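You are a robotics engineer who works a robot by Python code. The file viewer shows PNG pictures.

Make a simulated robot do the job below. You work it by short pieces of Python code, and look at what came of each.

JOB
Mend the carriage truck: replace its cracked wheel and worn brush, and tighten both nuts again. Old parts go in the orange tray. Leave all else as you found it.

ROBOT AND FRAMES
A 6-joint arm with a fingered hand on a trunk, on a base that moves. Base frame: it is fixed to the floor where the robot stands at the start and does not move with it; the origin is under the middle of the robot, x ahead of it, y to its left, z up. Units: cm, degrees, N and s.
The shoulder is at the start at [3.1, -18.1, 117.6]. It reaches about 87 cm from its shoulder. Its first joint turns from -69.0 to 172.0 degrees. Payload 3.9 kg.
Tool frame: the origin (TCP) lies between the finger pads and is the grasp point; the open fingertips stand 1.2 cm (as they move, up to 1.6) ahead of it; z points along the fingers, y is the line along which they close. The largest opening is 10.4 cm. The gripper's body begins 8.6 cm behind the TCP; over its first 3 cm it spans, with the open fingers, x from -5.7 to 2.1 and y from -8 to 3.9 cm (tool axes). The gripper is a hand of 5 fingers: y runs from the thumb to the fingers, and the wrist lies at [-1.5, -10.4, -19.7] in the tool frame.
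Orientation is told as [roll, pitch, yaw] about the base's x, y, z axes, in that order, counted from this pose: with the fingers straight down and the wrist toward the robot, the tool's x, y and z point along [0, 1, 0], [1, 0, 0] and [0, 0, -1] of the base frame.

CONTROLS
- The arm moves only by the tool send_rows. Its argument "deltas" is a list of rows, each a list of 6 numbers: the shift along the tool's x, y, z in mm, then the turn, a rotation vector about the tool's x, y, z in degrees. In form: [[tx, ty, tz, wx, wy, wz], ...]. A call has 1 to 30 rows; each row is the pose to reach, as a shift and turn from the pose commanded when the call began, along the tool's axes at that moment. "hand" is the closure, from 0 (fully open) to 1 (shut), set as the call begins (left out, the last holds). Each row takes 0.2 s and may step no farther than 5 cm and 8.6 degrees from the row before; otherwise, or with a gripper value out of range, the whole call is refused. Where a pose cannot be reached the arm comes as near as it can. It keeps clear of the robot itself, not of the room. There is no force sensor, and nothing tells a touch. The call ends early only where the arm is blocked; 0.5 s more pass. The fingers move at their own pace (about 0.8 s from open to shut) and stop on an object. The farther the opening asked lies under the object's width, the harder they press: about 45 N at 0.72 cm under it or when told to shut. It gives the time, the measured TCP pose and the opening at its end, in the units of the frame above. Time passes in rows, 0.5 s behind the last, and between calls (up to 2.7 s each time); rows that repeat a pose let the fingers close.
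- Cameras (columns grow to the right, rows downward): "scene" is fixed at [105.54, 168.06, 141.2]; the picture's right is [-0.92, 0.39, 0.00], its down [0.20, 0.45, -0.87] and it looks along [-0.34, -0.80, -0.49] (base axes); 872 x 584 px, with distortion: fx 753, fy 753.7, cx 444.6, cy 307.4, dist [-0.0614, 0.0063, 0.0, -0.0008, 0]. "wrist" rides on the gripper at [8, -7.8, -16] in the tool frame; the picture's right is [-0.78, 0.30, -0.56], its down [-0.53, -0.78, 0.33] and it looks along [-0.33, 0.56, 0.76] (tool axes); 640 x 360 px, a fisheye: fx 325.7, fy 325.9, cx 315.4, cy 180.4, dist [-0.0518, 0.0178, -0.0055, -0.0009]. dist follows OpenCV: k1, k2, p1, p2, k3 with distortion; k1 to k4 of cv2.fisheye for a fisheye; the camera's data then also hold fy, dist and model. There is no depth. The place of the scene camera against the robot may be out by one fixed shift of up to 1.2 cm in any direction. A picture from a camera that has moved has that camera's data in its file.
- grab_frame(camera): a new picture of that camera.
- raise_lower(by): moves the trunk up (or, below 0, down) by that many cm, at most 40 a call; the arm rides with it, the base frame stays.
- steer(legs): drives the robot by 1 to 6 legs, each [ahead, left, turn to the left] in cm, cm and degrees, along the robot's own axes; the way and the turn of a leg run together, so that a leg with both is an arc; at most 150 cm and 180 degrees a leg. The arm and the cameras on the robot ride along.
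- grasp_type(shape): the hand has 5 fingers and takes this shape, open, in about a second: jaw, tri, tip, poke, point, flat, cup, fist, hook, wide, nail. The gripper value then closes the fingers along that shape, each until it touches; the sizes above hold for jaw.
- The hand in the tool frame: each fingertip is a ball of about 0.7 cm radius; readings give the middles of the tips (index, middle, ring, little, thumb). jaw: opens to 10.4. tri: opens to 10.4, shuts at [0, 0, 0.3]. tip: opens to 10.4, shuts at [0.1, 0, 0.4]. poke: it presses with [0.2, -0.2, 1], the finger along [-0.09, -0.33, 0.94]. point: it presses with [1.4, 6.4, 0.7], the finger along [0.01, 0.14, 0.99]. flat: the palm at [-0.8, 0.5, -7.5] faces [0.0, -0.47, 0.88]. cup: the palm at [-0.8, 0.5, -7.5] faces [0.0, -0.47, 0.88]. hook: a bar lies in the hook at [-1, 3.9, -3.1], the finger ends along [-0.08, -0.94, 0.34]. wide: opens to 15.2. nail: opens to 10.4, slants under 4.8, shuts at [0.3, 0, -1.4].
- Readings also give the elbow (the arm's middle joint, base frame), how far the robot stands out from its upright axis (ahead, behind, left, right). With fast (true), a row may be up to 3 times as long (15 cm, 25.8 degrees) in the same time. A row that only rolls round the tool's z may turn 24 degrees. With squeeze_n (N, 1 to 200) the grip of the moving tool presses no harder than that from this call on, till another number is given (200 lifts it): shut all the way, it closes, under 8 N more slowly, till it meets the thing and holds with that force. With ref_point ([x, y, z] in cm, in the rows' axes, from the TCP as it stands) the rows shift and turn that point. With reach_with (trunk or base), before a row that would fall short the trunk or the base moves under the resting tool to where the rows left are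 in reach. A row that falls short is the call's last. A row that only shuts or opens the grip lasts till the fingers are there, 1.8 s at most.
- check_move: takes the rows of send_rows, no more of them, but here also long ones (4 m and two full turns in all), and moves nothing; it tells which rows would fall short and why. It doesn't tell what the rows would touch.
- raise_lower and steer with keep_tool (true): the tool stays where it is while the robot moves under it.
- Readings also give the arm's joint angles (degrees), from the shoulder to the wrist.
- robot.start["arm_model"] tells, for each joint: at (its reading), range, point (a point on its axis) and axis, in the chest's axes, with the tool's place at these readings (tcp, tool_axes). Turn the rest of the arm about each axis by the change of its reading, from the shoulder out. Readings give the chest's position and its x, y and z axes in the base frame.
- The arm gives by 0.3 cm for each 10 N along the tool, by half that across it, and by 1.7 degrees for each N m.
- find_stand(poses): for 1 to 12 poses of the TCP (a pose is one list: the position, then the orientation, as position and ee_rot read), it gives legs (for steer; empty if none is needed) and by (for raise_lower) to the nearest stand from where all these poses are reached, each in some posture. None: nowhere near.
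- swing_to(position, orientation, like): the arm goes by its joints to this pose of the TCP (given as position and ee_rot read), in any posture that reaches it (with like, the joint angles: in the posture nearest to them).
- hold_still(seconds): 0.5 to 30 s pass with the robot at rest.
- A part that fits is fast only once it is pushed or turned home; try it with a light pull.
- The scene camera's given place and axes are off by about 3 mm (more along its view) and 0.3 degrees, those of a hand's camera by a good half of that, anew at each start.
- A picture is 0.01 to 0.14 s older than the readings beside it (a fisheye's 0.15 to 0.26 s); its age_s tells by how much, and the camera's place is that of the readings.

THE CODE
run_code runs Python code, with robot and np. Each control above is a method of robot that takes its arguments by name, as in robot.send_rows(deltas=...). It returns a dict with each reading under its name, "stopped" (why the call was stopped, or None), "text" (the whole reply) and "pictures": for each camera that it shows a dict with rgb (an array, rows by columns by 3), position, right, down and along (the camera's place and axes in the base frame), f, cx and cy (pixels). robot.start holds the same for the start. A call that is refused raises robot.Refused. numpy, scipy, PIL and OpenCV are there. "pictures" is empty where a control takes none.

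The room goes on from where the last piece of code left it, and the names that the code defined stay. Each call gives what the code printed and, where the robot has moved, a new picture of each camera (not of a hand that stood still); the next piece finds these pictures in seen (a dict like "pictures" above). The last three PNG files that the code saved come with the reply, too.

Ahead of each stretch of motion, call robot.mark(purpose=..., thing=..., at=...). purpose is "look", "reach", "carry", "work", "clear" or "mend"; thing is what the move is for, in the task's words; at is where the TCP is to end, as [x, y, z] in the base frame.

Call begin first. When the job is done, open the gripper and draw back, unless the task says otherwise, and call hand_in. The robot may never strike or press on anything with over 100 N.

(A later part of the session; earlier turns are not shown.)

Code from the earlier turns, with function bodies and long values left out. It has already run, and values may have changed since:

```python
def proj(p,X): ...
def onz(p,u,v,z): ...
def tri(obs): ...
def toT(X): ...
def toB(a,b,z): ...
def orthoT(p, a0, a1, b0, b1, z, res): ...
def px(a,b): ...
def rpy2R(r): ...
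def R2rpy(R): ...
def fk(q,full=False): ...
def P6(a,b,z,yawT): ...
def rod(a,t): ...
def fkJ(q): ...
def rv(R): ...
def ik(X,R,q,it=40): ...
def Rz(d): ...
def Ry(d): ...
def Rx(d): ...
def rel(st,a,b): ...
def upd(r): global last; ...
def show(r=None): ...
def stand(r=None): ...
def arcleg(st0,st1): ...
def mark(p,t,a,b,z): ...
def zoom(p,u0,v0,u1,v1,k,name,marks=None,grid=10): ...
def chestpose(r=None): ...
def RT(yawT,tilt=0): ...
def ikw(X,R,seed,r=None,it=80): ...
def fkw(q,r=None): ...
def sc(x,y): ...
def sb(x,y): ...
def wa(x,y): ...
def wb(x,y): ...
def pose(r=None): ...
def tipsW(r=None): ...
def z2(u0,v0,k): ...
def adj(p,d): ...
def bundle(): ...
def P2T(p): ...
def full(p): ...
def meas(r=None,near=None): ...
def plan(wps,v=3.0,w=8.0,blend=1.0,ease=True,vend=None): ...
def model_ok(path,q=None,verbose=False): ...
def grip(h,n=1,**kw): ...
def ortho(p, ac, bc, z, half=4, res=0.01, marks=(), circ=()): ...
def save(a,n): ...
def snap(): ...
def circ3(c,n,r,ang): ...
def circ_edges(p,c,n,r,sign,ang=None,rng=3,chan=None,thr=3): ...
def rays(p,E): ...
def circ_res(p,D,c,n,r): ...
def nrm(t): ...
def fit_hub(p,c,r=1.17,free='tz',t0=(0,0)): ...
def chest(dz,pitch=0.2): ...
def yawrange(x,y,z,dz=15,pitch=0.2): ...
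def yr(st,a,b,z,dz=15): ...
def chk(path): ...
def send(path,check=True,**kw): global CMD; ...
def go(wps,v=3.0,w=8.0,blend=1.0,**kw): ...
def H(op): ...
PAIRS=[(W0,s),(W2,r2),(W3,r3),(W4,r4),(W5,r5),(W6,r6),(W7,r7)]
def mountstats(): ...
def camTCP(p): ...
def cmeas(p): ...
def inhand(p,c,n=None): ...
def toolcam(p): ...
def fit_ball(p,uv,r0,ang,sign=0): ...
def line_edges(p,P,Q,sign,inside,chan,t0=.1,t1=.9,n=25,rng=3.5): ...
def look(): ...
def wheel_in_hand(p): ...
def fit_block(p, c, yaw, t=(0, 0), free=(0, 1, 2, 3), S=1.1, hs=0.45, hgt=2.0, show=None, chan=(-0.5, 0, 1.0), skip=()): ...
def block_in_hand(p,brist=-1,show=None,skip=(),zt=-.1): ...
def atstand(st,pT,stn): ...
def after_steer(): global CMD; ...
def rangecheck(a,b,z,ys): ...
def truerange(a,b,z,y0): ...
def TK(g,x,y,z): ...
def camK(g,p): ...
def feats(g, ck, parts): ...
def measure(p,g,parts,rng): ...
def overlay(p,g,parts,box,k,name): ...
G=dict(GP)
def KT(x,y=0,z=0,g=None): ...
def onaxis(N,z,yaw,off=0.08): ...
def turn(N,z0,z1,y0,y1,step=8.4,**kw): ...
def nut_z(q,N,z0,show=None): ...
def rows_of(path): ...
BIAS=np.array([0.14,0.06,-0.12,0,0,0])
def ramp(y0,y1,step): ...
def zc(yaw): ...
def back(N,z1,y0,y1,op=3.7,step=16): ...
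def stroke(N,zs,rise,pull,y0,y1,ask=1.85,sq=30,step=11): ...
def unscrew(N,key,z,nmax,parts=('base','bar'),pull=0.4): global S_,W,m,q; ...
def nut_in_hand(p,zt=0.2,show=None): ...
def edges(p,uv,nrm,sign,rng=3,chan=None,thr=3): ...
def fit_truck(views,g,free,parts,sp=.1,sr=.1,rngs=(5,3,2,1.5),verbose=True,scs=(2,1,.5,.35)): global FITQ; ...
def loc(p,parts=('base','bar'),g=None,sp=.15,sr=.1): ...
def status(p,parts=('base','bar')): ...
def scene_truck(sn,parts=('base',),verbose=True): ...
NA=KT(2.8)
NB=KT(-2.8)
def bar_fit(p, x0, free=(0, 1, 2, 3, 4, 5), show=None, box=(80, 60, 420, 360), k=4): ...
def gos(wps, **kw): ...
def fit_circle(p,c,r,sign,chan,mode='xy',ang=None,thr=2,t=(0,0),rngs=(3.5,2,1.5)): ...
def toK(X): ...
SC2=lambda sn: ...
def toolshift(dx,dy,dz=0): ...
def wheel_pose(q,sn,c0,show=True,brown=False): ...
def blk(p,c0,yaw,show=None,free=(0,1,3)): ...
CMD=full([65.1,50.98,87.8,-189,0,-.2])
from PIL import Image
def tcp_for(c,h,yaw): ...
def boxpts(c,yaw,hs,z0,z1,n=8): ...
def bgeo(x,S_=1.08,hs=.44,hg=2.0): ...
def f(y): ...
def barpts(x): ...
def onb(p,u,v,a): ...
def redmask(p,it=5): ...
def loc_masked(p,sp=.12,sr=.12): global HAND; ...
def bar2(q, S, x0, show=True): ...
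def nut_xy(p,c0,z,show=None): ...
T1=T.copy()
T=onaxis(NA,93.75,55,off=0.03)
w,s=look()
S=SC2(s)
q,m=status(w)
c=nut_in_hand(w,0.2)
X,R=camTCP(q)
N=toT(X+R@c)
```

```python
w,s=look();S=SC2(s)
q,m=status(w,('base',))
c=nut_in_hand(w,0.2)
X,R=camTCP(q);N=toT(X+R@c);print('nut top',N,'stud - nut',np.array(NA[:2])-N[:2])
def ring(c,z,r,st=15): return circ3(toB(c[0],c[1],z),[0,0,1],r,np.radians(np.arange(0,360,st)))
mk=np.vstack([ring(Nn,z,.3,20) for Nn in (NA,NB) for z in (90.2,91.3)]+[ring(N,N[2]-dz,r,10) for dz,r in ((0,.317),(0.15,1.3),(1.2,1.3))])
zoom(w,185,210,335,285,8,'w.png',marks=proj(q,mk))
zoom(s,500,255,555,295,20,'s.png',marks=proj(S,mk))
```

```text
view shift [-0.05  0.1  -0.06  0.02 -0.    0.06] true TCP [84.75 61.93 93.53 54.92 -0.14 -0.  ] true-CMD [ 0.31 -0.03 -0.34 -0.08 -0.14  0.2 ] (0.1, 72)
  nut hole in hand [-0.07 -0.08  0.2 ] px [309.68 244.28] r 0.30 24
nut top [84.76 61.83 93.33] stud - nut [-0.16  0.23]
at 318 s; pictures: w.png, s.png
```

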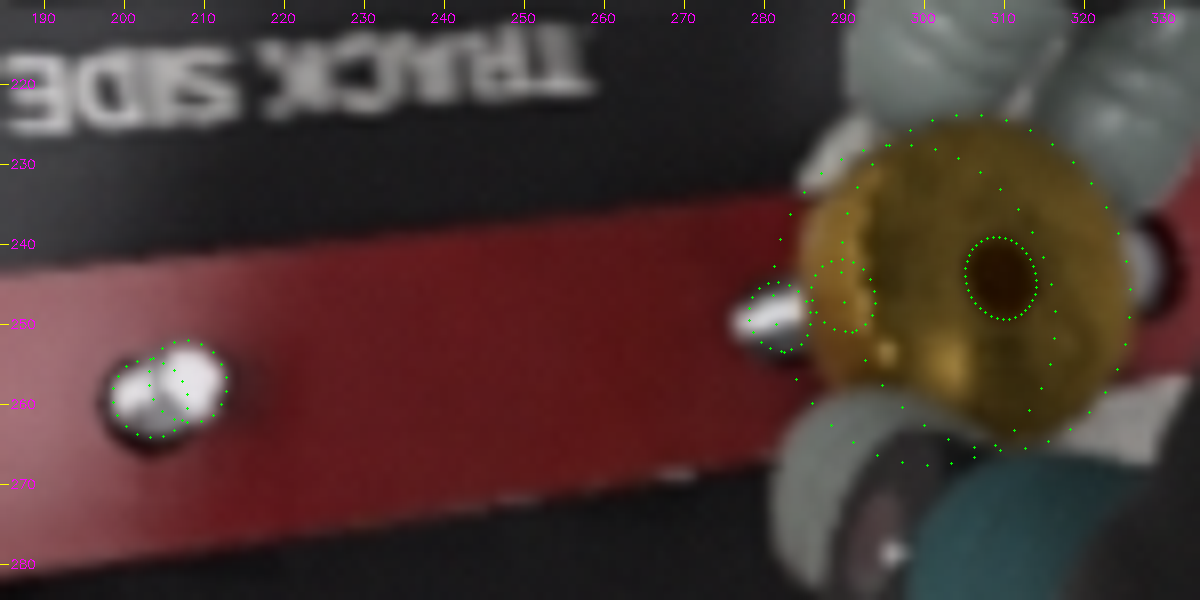

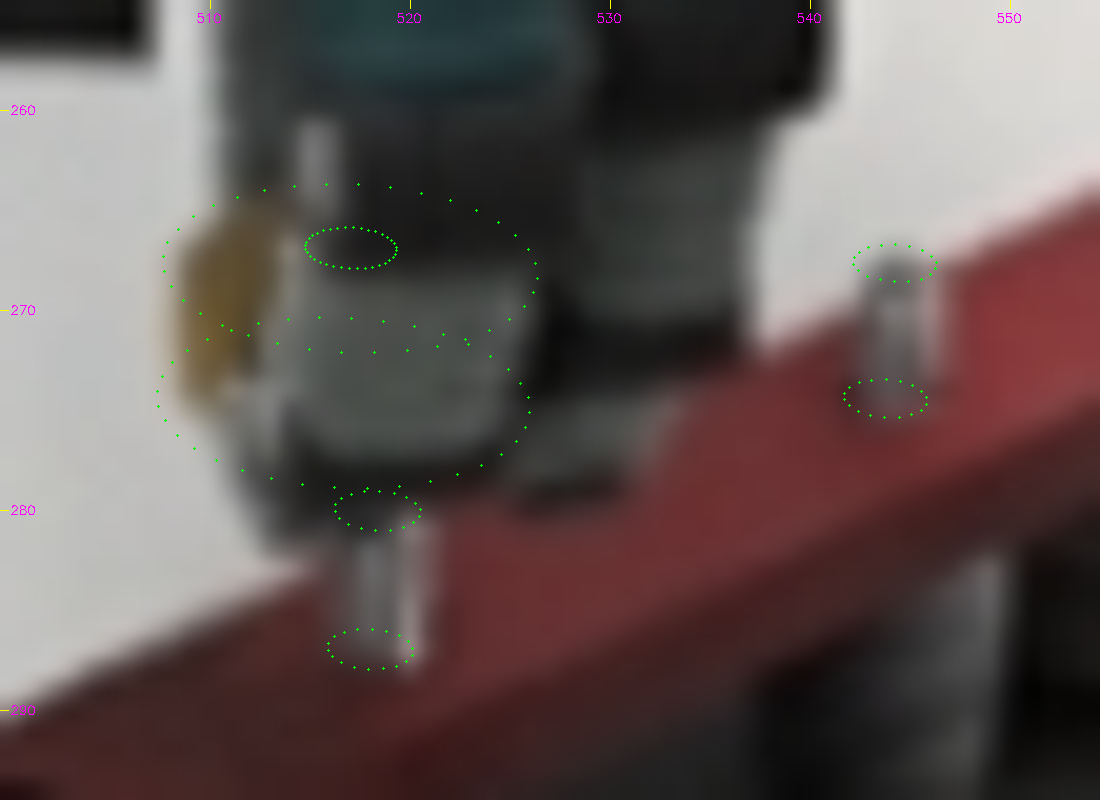

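```python
def nutcheck(N0,show=True,zt=0.2):
    global w,s,S,q,m
    w,s=look();S=SC2(s)
    q2,m2=status(w,('base',));q,m=status(w)
    c=nut_in_hand(w,zt);out=[]
    for qq in (q2,q):
        X,R=camTCP(qq);N=toT(X+R@c);out.append(np.array(N0[:2])-N[:2]);print('nut top',N,'stud - nut',out[-1])
    if show:
        mk=np.vstack([ring(Nn,z,.3,20) for Nn in (NA,NB) for z in (90.2,91.3)]+[ring(N,N[2]-dz,r,10) for dz,r in ((0,.317),(0.15,1.3))])
        zoom(w,230,185,370,295,8,'w.png',marks=proj(q,mk))
        u,v=proj(S,toB(*N))[0].astype(int);zoom(s,u-30,v-20,u+35,v+25,16,'s.png')
    return np.mean(out,0)
mark('work','nut',NA[0],NA[1],92.1)
r=gos([CMD+[-0.15,0.17,-0.5,0,0,0]],v=0.2,blend=0.5)
d=nutcheck(NA)
```

```text
t 320.0 cmd [84.29 62.14 93.37 55.  ] err [ 0.1   0.01 -0.3   0.   -0.14  0.18] open 2.13 tips [[0.86, 1.54, 0.41], [-0.85, 1.77, 0.31], [0.06, -1.85, 0.26]]
  view shift [-0.05  0.17  0.    0.03  0.01  0.03] true TCP [84.56 62.21 93.05 54.93 -0.15 -0.04] true-CMD [ 0.27  0.07 -0.32 -0.07 -0.15  0.16] (0.1, 71)
  view shift [ 0.    0.23  0.09 -0.1   0.02  0.01] true TCP [84.61 62.23 93.11 54.92 -0.27  0.02] true-CMD [ 0.32  0.09 -0.26 -0.08 -0.27  0.22] (0.36, 126)
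  nut hole in hand [-0.04 -0.08  0.2 ] px [309.37 244.04] r 0.29 24
nut top [84.56 62.12 92.85] stud - nut [ 0.04 -0.06]
nut top [84.6  62.14 92.91] stud - nut [ 0.   -0.09]
at 320 s; pictures: scene, wrist, w.png, s.png
```

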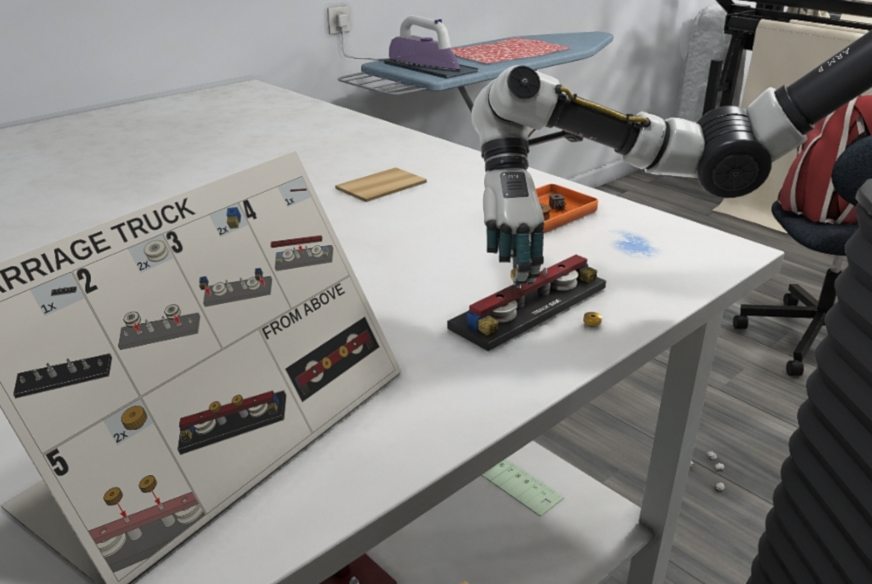

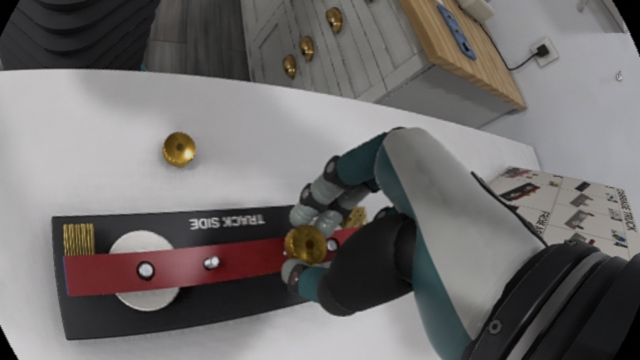

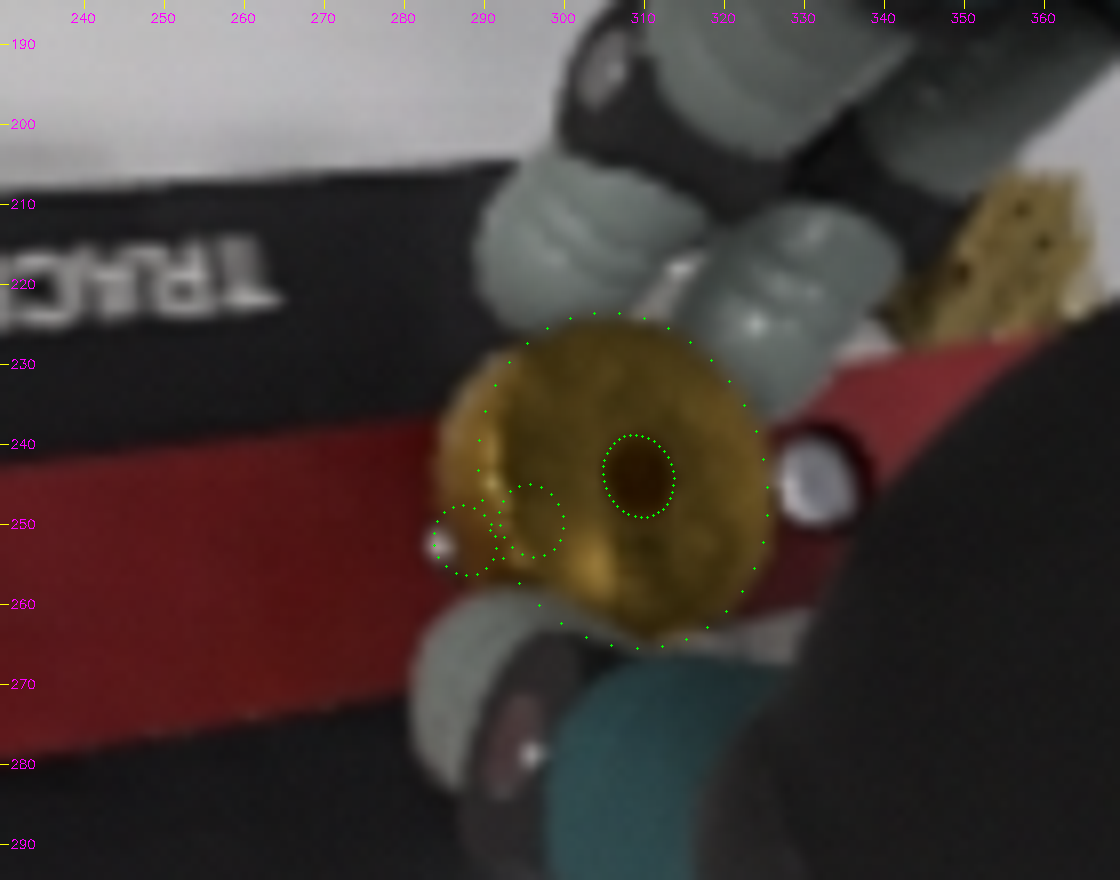

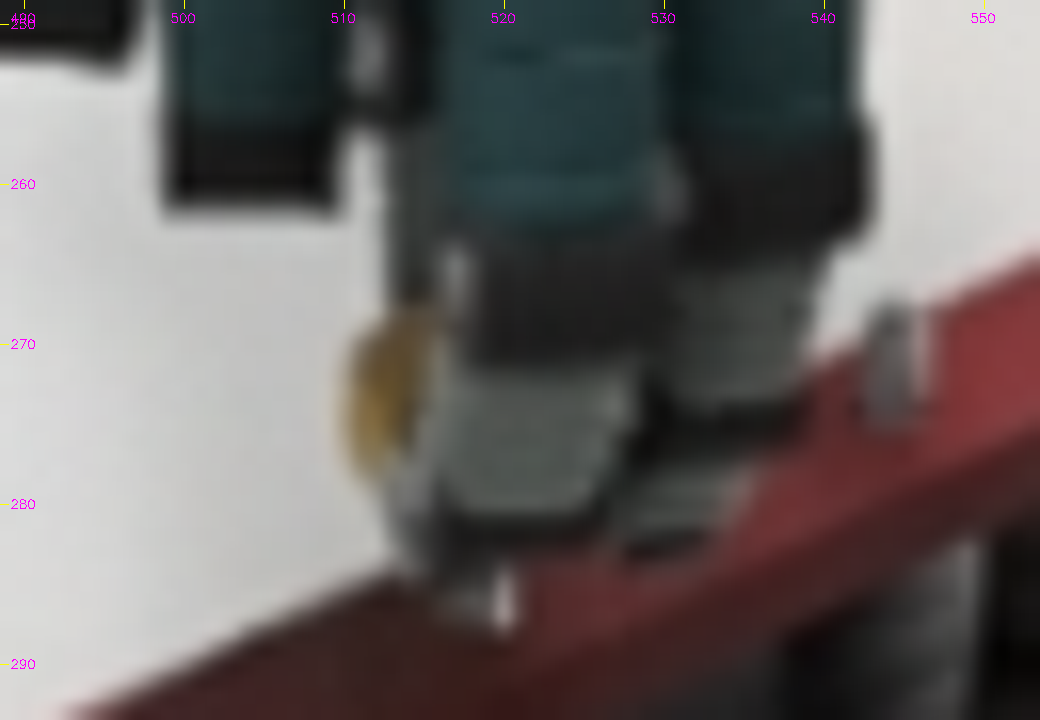

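```python
r=gos([CMD+[0,-0.06,-0.15,0,0,0],CMD+[0,-0.06,-1.05,0,0,0]],v=[0.15,0.2],blend=0.4)
d=nutcheck(NA)
z=nut_z(q,NA,91.95)
```

```text
t 322.1 cmd [84.29 62.08 92.32 55.  ] err [ 0.   -0.07 -0.21  0.   -0.14  0.18] open 1.98 tips [[0.83, 1.53, 0.36], [-0.93, 1.71, 0.37], [0.03, -1.76, 0.18]]
  view shift [-0.13  0.02  0.03  0.    0.01  0.02] true TCP [84.5  62.13 92.06 54.95 -0.21 -0.1 ] true-CMD [ 0.21  0.05 -0.26 -0.05 -0.21  0.1 ] (0.09, 69)
  view shift [-0.06  0.09  0.16 -0.14  0.02 -0.02] true TCP [84.55 62.15 92.17 54.91 -0.35 -0.04] true-CMD [ 0.26  0.08 -0.15 -0.09 -0.35  0.16] (0.31, 122)
  nut hole in hand [-0.17  0.03  0.2 ] px [311.63 243.42] r 0.31 24
nut top [84.67 62.05 91.86] stud - nut [-0.07  0.  ]
nut top [84.71 62.08 91.97] stud - nut [-0.12 -0.03]
  nut top z 92.14 miss -0.01 r 0.31 n 24
at 322 s; pictures: scene, wrist, w.png, s.png
```

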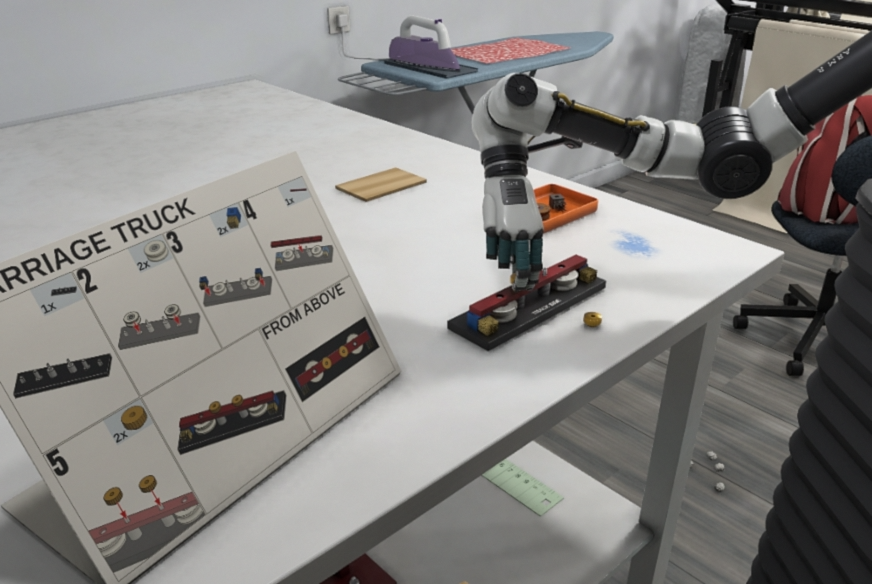

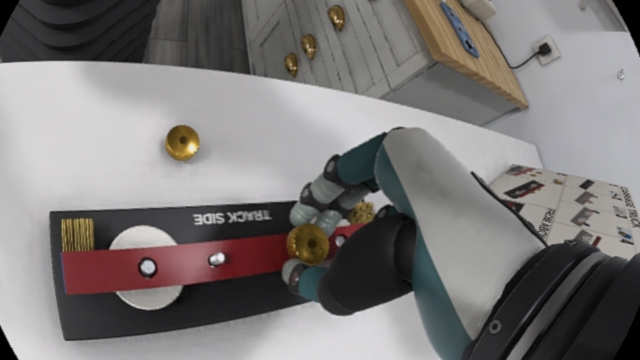

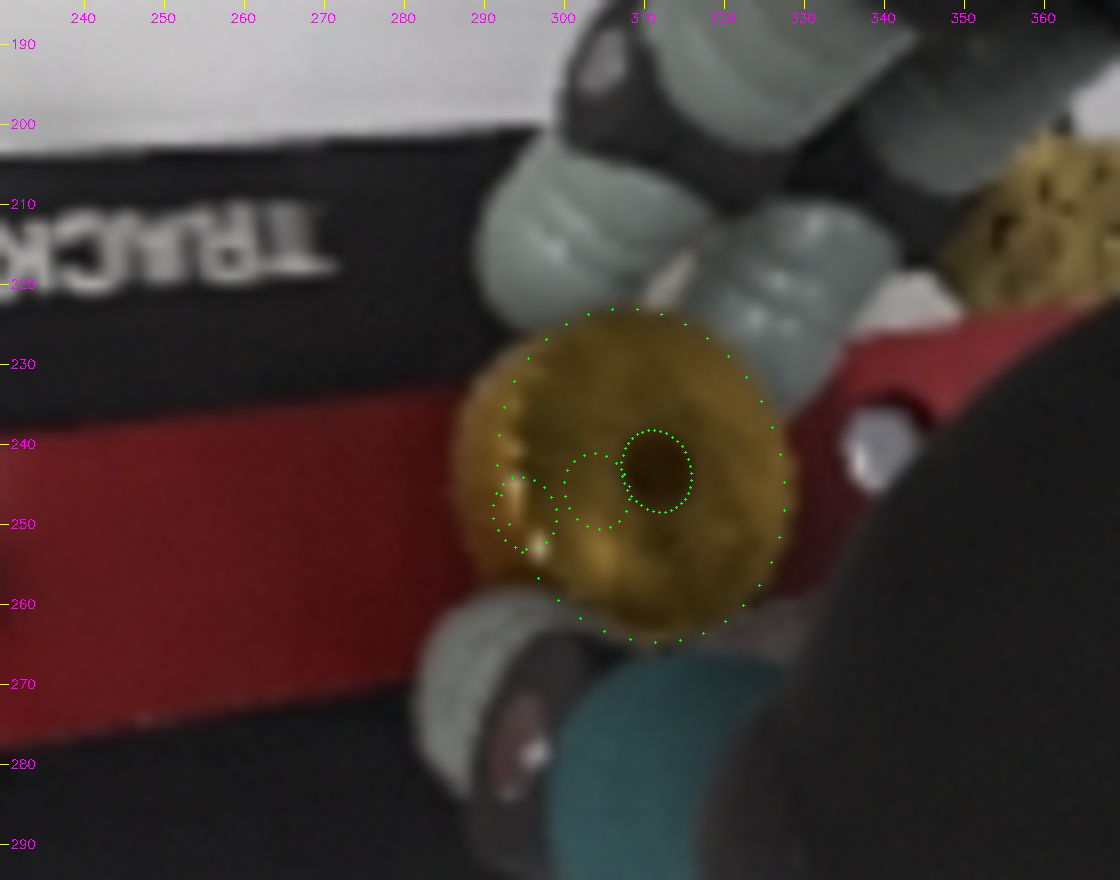

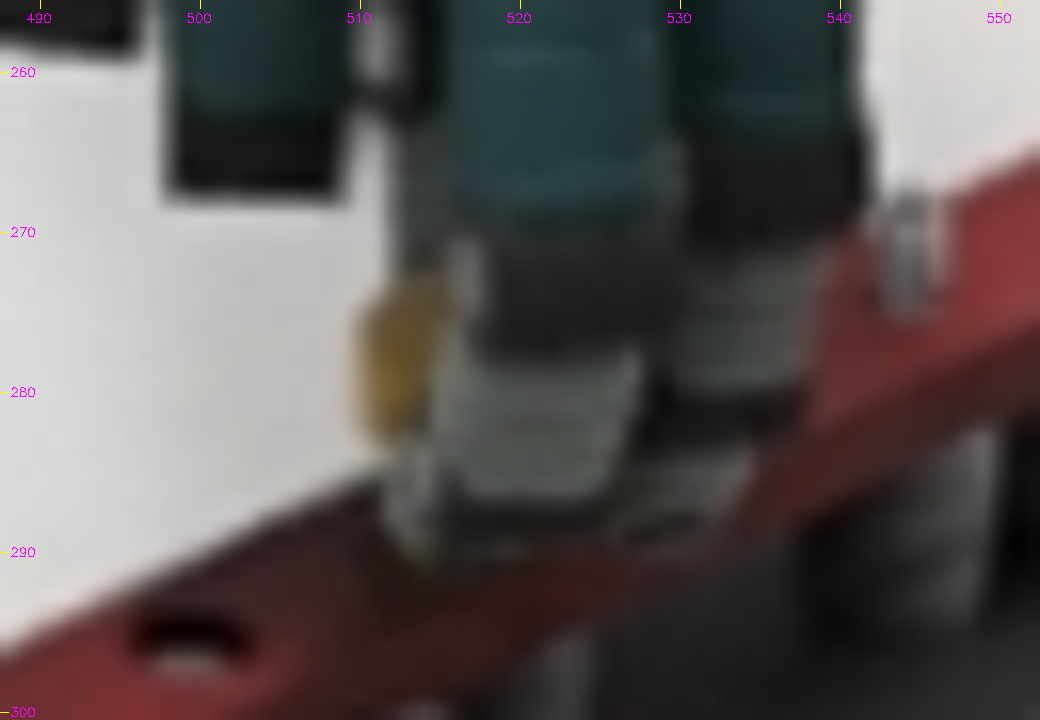

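```python
print(BIAS)
def screw(N,zs,y0=55,y1=-140,hold=4,ask=1.85,sq=30,step=11,drop=0.06):
    u=ramp(y0,y1,step)
    path=[onaxis(N,zs+zc(y0),y0)]*hold+[onaxis(N,zs+zc(y0+(y1-y0)*t)-drop*t,y0+(y1-y0)*t) for t in u]
    return send(path,hand=H(ask),squeeze_n=sq,fast=True)
mark('work','nut',NA[0],NA[1],92.0)
r=screw(NA,92.1,hold=1)
w,s=look();S=SC2(s)
q,m=status(w,('base',));z=nut_z(q,NA,91.9,'w.png')
q,m=status(w);z=nut_z(q,NA,91.9)
zoom(s,485,250,560,305,14,'s.png')
```

```text
[ 0.14  0.06 -0.12  0.    0.    0.  ]
t 326.7 cmd [  84.52   62.04   92.01 -140.  ] err [-0.03  0.02  0.   -0.1  -0.27  0.17] open 1.9 tips [[0.88, 1.62, 0.45], [-0.91, 1.77, 0.31], [0.1, -1.83, 0.27]]
  view shift [ 0.06 -0.04 -0.03 -0.   -0.01  0.04] true TCP [  84.63   62.14   91.82 -140.11   -0.28    0.12] true-CMD [ 0.11  0.09 -0.19 -0.11 -0.28  0.12] (0.1, 48)
  nut top z 91.90 miss 0.02 r 0.30 n 24
  view shift [ 0.06 -0.01 -0.02 -0.07 -0.03  0.04] true TCP [  84.63   62.15   91.84 -140.11   -0.34    0.12] true-CMD [ 0.12  0.11 -0.17 -0.11 -0.34  0.12] (0.19, 76)
  nut top z 91.91 miss 0.04 r 0.30 n 24
at 327 s; pictures: scene, wrist, w.png, s.png
```

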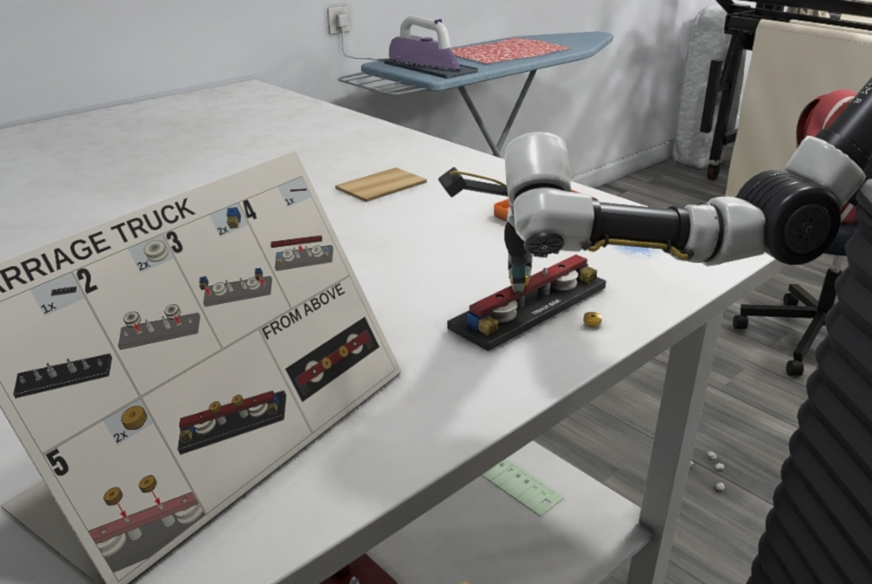

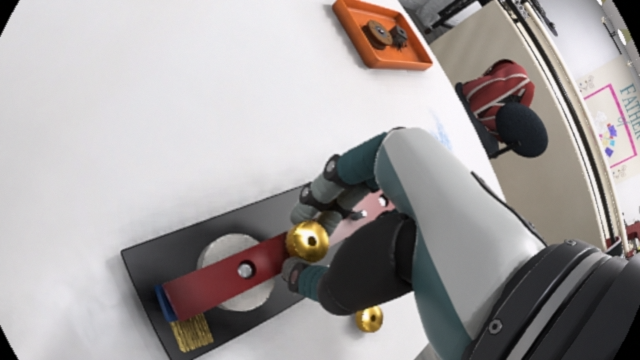

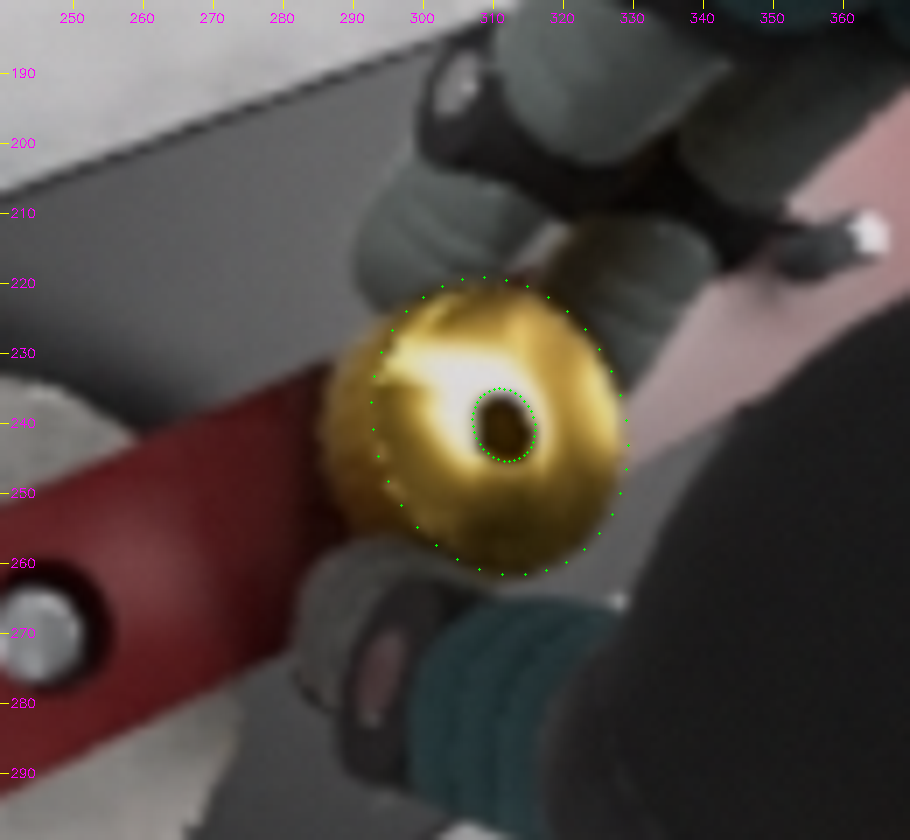

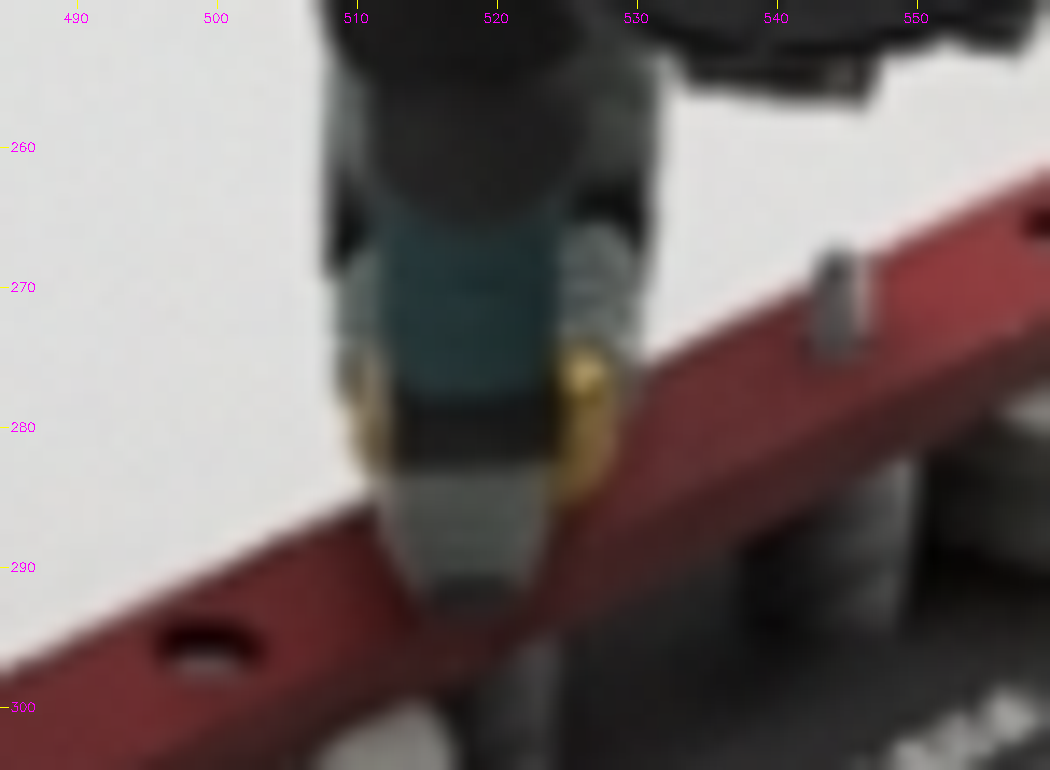

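```python
LOG=[]
def after(N,z0,name=None):
    global w,s,S,q,m
    w,s=look();S=SC2(s)
    q,m=status(w,('base',));z=nut_z(q,N,z0,name);LOG.append((w,q,z));return z
for i in range(2):
    back(NA,92.17,-140,55)
    screw(NA,92.17,drop=0.03)
    z=after(NA,z,'w%d.png'%i)
```

```text
t 331.2 cmd [84.41 61.93 92.29 55.  ] err [ 0.14  0.08 -0.33  0.3  -0.08  0.06] open 3.8 tips [[0.8, 2.51, 0.42], [-0.85, 2.56, 0.39], [0.08, -2.71, 0.33]]
t 337.0 cmd [  84.52   62.04   92.11 -140.  ] err [ 0.15 -0.05 -0.16  0.2  -0.32  0.38] open 1.8 tips [[0.98, 1.57, 0.4], [-0.86, 1.52, 0.37], [0.04, -1.77, 0.29]]
  view shift [-0.02 -0.07 -0.12 -0.01 -0.01  0.  ] true TCP [  84.64   62.16   91.86 -139.9    -0.19    0.37] true-CMD [ 0.12  0.12 -0.25  0.1  -0.19  0.37] (0.1, 48)
  nut top z 91.81 miss 0.02 r 0.30 n 24
t 341.5 cmd [84.41 61.93 92.29 55.  ] err [ 0.04 -0.05 -0.21  0.4  -0.    0.  ] open 3.65 tips [[0.85, 2.64, 0.44], [-0.91, 2.56, 0.4], [-0.05, -2.61, 0.38]]
t 347.2 cmd [  84.52   62.04   92.11 -140.  ] err [ 0.1  -0.04 -0.31  0.   -0.23  0.59] open 1.98 tips [[0.9, 1.61, 0.4], [-0.92, 1.61, 0.28], [0.04, -1.73, 0.33]]
  view shift [-0.03 -0.1   0.03 -0.02  0.    0.1 ] true TCP [  84.72   62.27   91.95 -140.04   -0.26    0.63] true-CMD [ 0.2   0.23 -0.16 -0.04 -0.26  0.63] (0.42, 50)
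  nut top z 91.80 miss 0.07 r 0.31 n 24
at 347 s; pictures: scene, wrist, w0.png, w1.png
```

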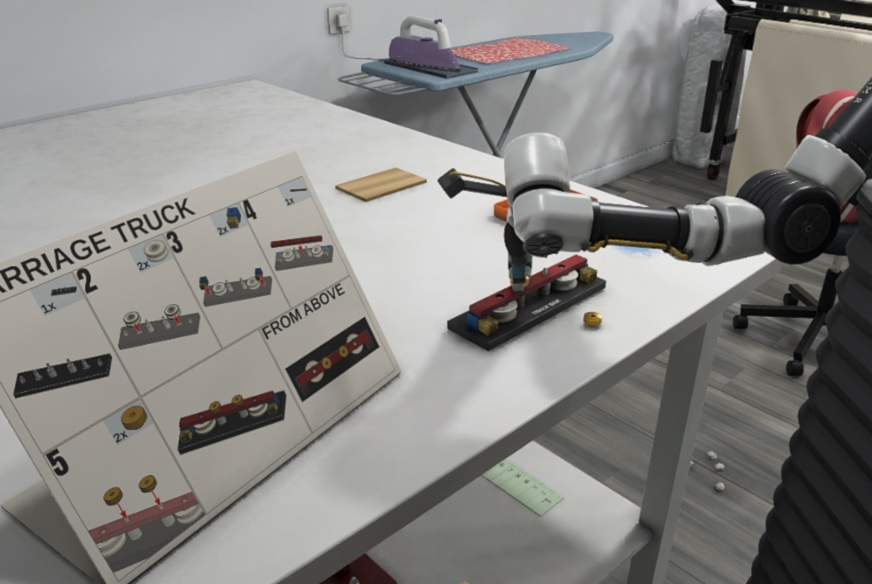

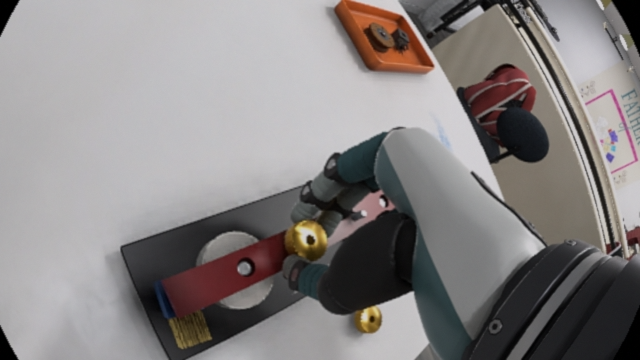

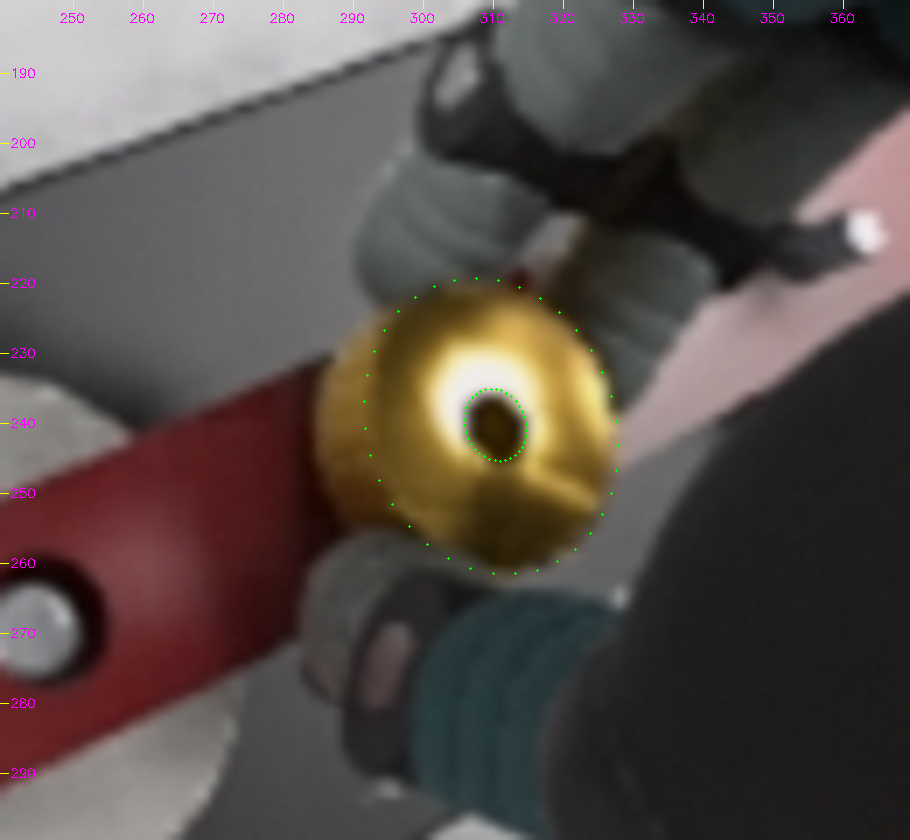

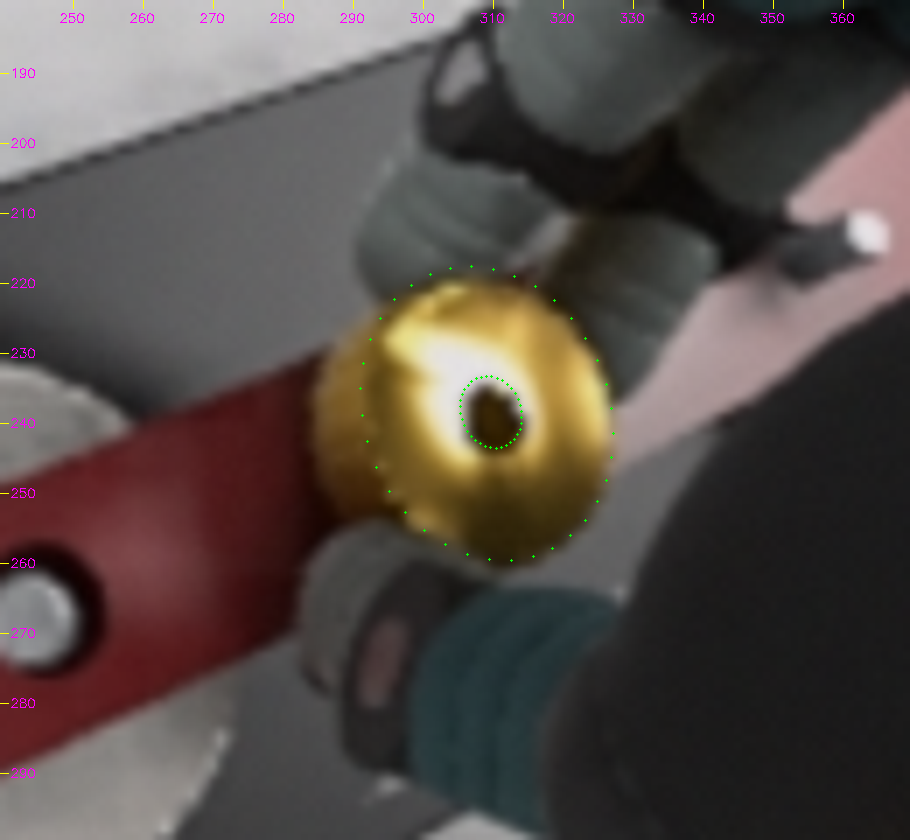

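```python
for i in range(2):
    back(NA,92.15,-140,55)
    screw(NA,92.15,drop=0.03)
    z=after(NA,z-0.05,'w%d.png'%i)
```

```text
t 351.6 cmd [84.41 61.93 92.27 55.  ] err [ 0.03  0.14 -0.23  0.4   0.08 -0.06] open 3.71 tips [[0.91, 2.58, 0.36], [-0.95, 2.53, 0.43], [0.13, -2.51, 0.32]]
t 357.2 cmd [  84.52   62.04   92.09 -140.  ] err [ 0.04  0.02 -0.27  0.1  -0.18  0.37] open 2.04 tips [[0.94, 1.57, 0.44], [-0.92, 1.62, 0.43], [-0.01, -1.73, 0.21]]
  view shift [ 0.15  0.03  0.04  0.01 -0.02  0.04] true TCP [  84.74   62.27   91.9  -139.86   -0.21    0.4 ] true-CMD [ 0.22  0.22 -0.19  0.14 -0.21  0.4 ] (0.51, 35)
  nut top z 91.70 miss 0.10 r 0.33 n 15
t 361.6 cmd [84.41 61.93 92.27 55.  ] err [ 0.16  0.14 -0.18  0.4   0.11  0.16] open 3.86 tips [[0.99, 2.61, 0.45], [-0.75, 2.59, 0.43], [0.01, -2.69, 0.25]]
t 367.4 cmd [  84.52   62.04   92.09 -140.  ] err [ 0.08  0.06 -0.22  0.1  -0.26  0.31] open 1.97 tips [[0.95, 1.59, 0.4], [-0.9, 1.55, 0.33], [-0.02, -1.71, 0.13]]
  view shift [ 0.02 -0.06 -0.01 -0.01 -0.01  0.03] true TCP [  84.62   62.21   91.9  -139.96   -0.32    0.33] true-CMD [ 0.1   0.17 -0.19  0.04 -0.32  0.33] (0.1, 51)
  nut top z 91.62 miss 0.02 r 0.31 n 22
at 367 s; pictures: scene, wrist, w0.png, w1.png
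```

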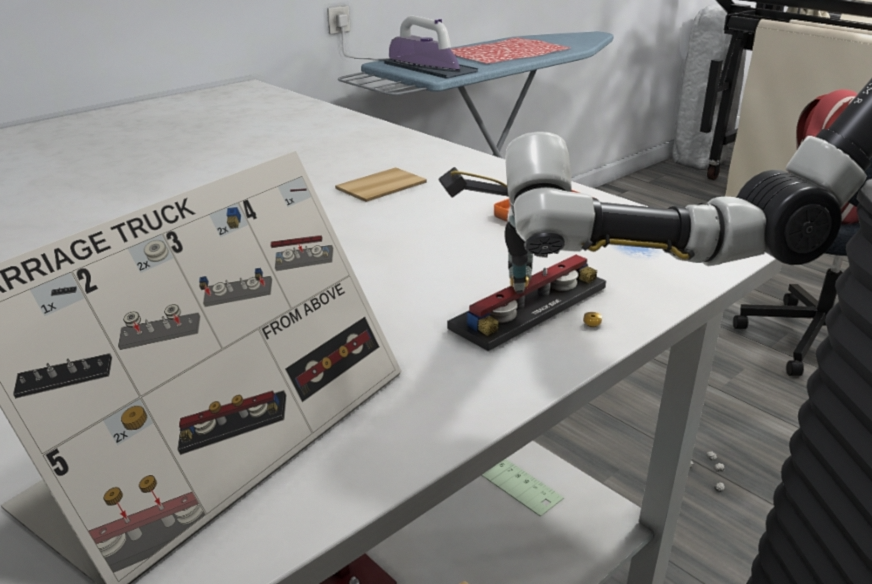

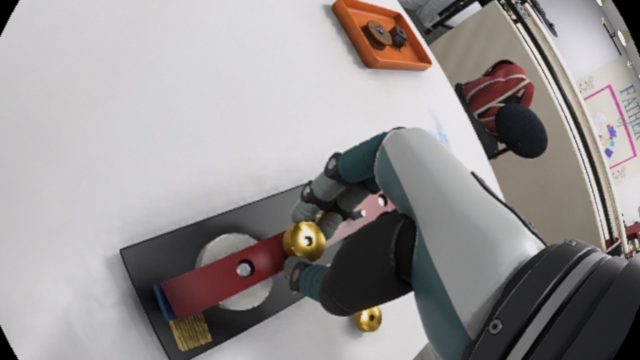

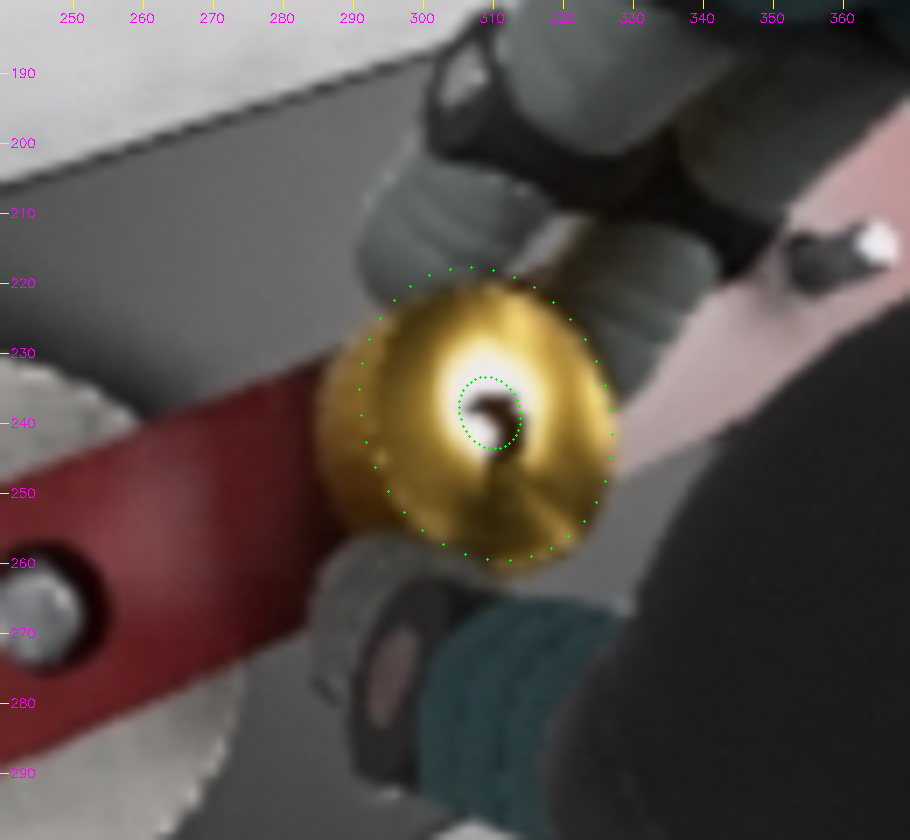

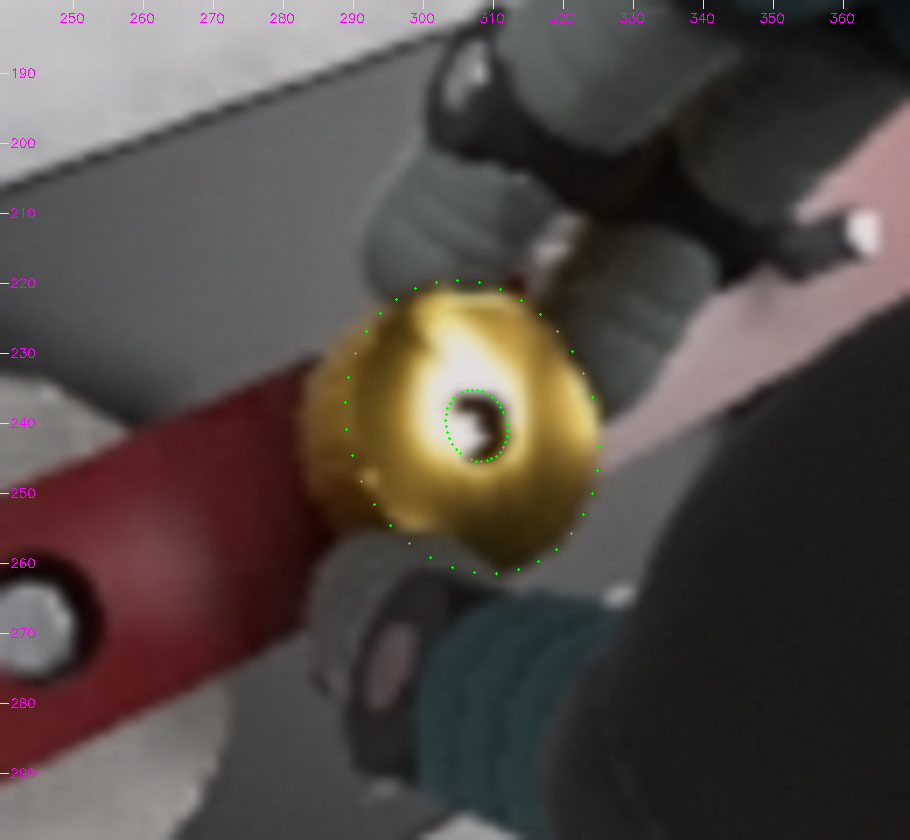

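```python
ims=[]
for i,(p,l) in enumerate(PAIRS):
    mm=cmeas(p);y=(mm[3]+180)%360-180
    if l['time_s']<260 and abs(mm[1]-62)<1.5 and abs(mm[2]-92.3)<2 and (abs(mm[0]-84.6)<1 or abs(mm[0]-79)<1): print(i,l['time_s'],mm[:3],round(y),l['opening'])
```

```text
19 72.5 [79.03 62.45 91.85] -140 4.09
20 74.0 [79.   62.2  91.79] -140 2.01
21 75.7 [78.87 62.12 91.93] -110 2.07
22 80.5 [79.07 61.86 92.12] 55 1.95
23 85.3 [79.1  62.12 92.14] -140 3.9
24 91.6 [79.15 61.71 92.22] 55 1.97
25 103.5 [79.04 61.98 92.15] 55 1.97
26 115.3 [79.11 61.87 92.26] 55 1.88
27 116.2 [78.95 61.9  92.49] 55 1.96
28 126.2 [79.04 61.92 92.48] 55 1.92
29 136.5 [78.98 61.84 92.68] 55 2.06
32 146.5 [84.61 62.21 93.72] -140 3.77
33 153.7 [84.87 62.   92.09] 55 2.02
34 163.8 [84.68 61.92 92.04] 55 1.87
35 173.7 [84.61 61.94 92.03] 55 1.91
36 184.0 [84.57 61.97 91.99] 55 1.89
37 194.3 [84.6  61.87 92.03] 55 1.92
38 204.6 [84.74 61.82 92.39] 55 1.92
at 367 s; pictures: none, as the robot has not moved
```

```python
def nutcrop(p,N,z,k=9,R=28):
    u,v=proj(p,toB(N[0],N[1],z))[0].round().astype(int);return zoom(p,u-R,v-R,u+R,v+R,k,None,grid=0)
ims=[]
for i,N in ((19,NB),(32,NA)):
    p=PAIRS[i][0];qq,d=loc(p,('base',));nut_z(qq,N,91.6);ims.append(nutcrop(qq,N,91.6))
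    if i==19: ims.append(nutcrop(qq,NA,91.6))
ims.append(nutcrop(q,NA,91.62))
Image.fromarray(np.vstack([np.hstack(ims[:2]),np.hstack(ims[2:])])).save('cmp.png')
S0=s
```

```text
nut top z 91.58 miss 0.05 r 0.31 n 24
  nut top z 91.66 miss 0.08 r 0.29 n 22
at 367 s; pictures: cmp.png
```

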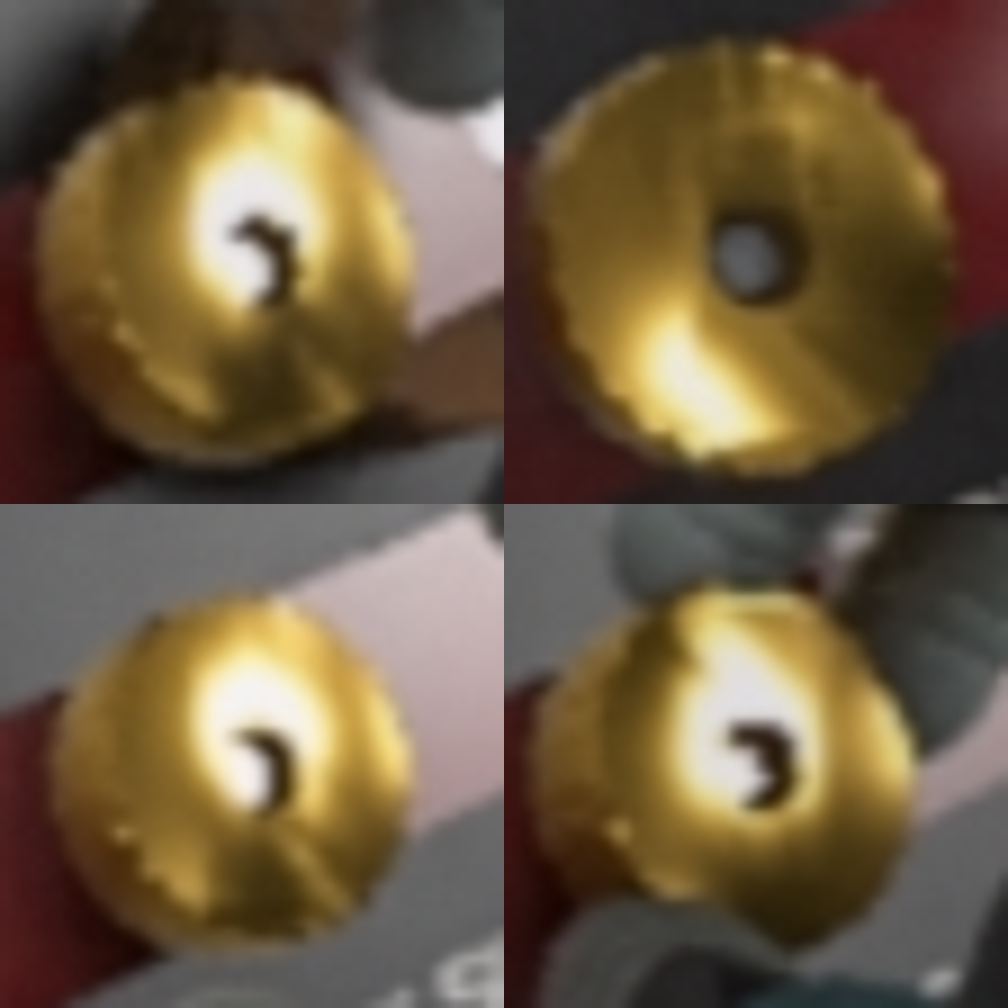

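```python
g0=scene_truck(s)
def seg(N,zs,y0,y1,hold=0,ask=1.85,sq=30,step=8):
    n=int(np.ceil(abs(y1-y0)/step));ys=y0+(y1-y0)*np.arange(1,n+1)/n
    path=[onaxis(N,zs+zc(y0),y0)]*hold+[onaxis(N,zs+zc(y),y) for y in ys]
    r=send(path,hand=H(ask),squeeze_n=sq)
    global w,s,S
    w,s=look();S=SC2(s);g=scene_truck(s);return meas()[3]-CMD[3],g['psi']-g0['psi']
back(NA,92.12,-140,55)
ims=[];ys=[55,15,-25,-65,-105,-140]
for i in range(5):
    e,dpsi=seg(NA,92.12,ys[i],ys[i+1],hold=4 if i==0 else 0)
    ims.append(zoom(w,270,200,350,280,5,None,grid=0));print('  yaw err %.2f truck turn %.2f'%(e,dpsi))
    if abs(dpsi)>0.8 or e>0.75: break
while len(ims)<6: ims.append(ims[0]*0)
Image.fromarray(np.vstack([np.hstack(ims[:3]),np.hstack(ims[3:])])).save('cmp.png')
```

```text
scene truck [81.813, 62.148, 0.37] (0.08, 62)
t 371.6 cmd [84.41 61.93 92.24 55.  ] err [ 0.19  0.07 -0.34  0.3   0.08 -0.06] open 3.82 tips [[0.95, 2.61, 0.42], [-0.88, 2.53, 0.36], [-0.03, -2.62, 0.32]]
t 374.9 cmd [84.38 61.97 92.21 15.  ] err [ 0.16 -0.01 -0.35  0.1   0.14  0.25] open 1.86 tips [[0.82, 1.52, 0.36], [-0.85, 1.59, 0.42], [-0.05, -1.82, 0.29]]
scene truck [81.804, 62.585, 0.297] (0.1, 55)
  yaw err 0.10 truck turn -0.07
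t 376.5 cmd [ 84.38  62.03  92.18 -25.  ] err [ 0.17 -0.04 -0.33  0.   -0.1   0.27] open 2.03 tips [[0.91, 1.59, 0.43], [-0.85, 1.59, 0.42], [0.06, -1.85, 0.25]]
scene truck [81.813, 62.402, 1.996] (0.29, 64)
  yaw err 0.00 truck turn 1.63
at 376 s; pictures: scene, wrist, cmp.png
```

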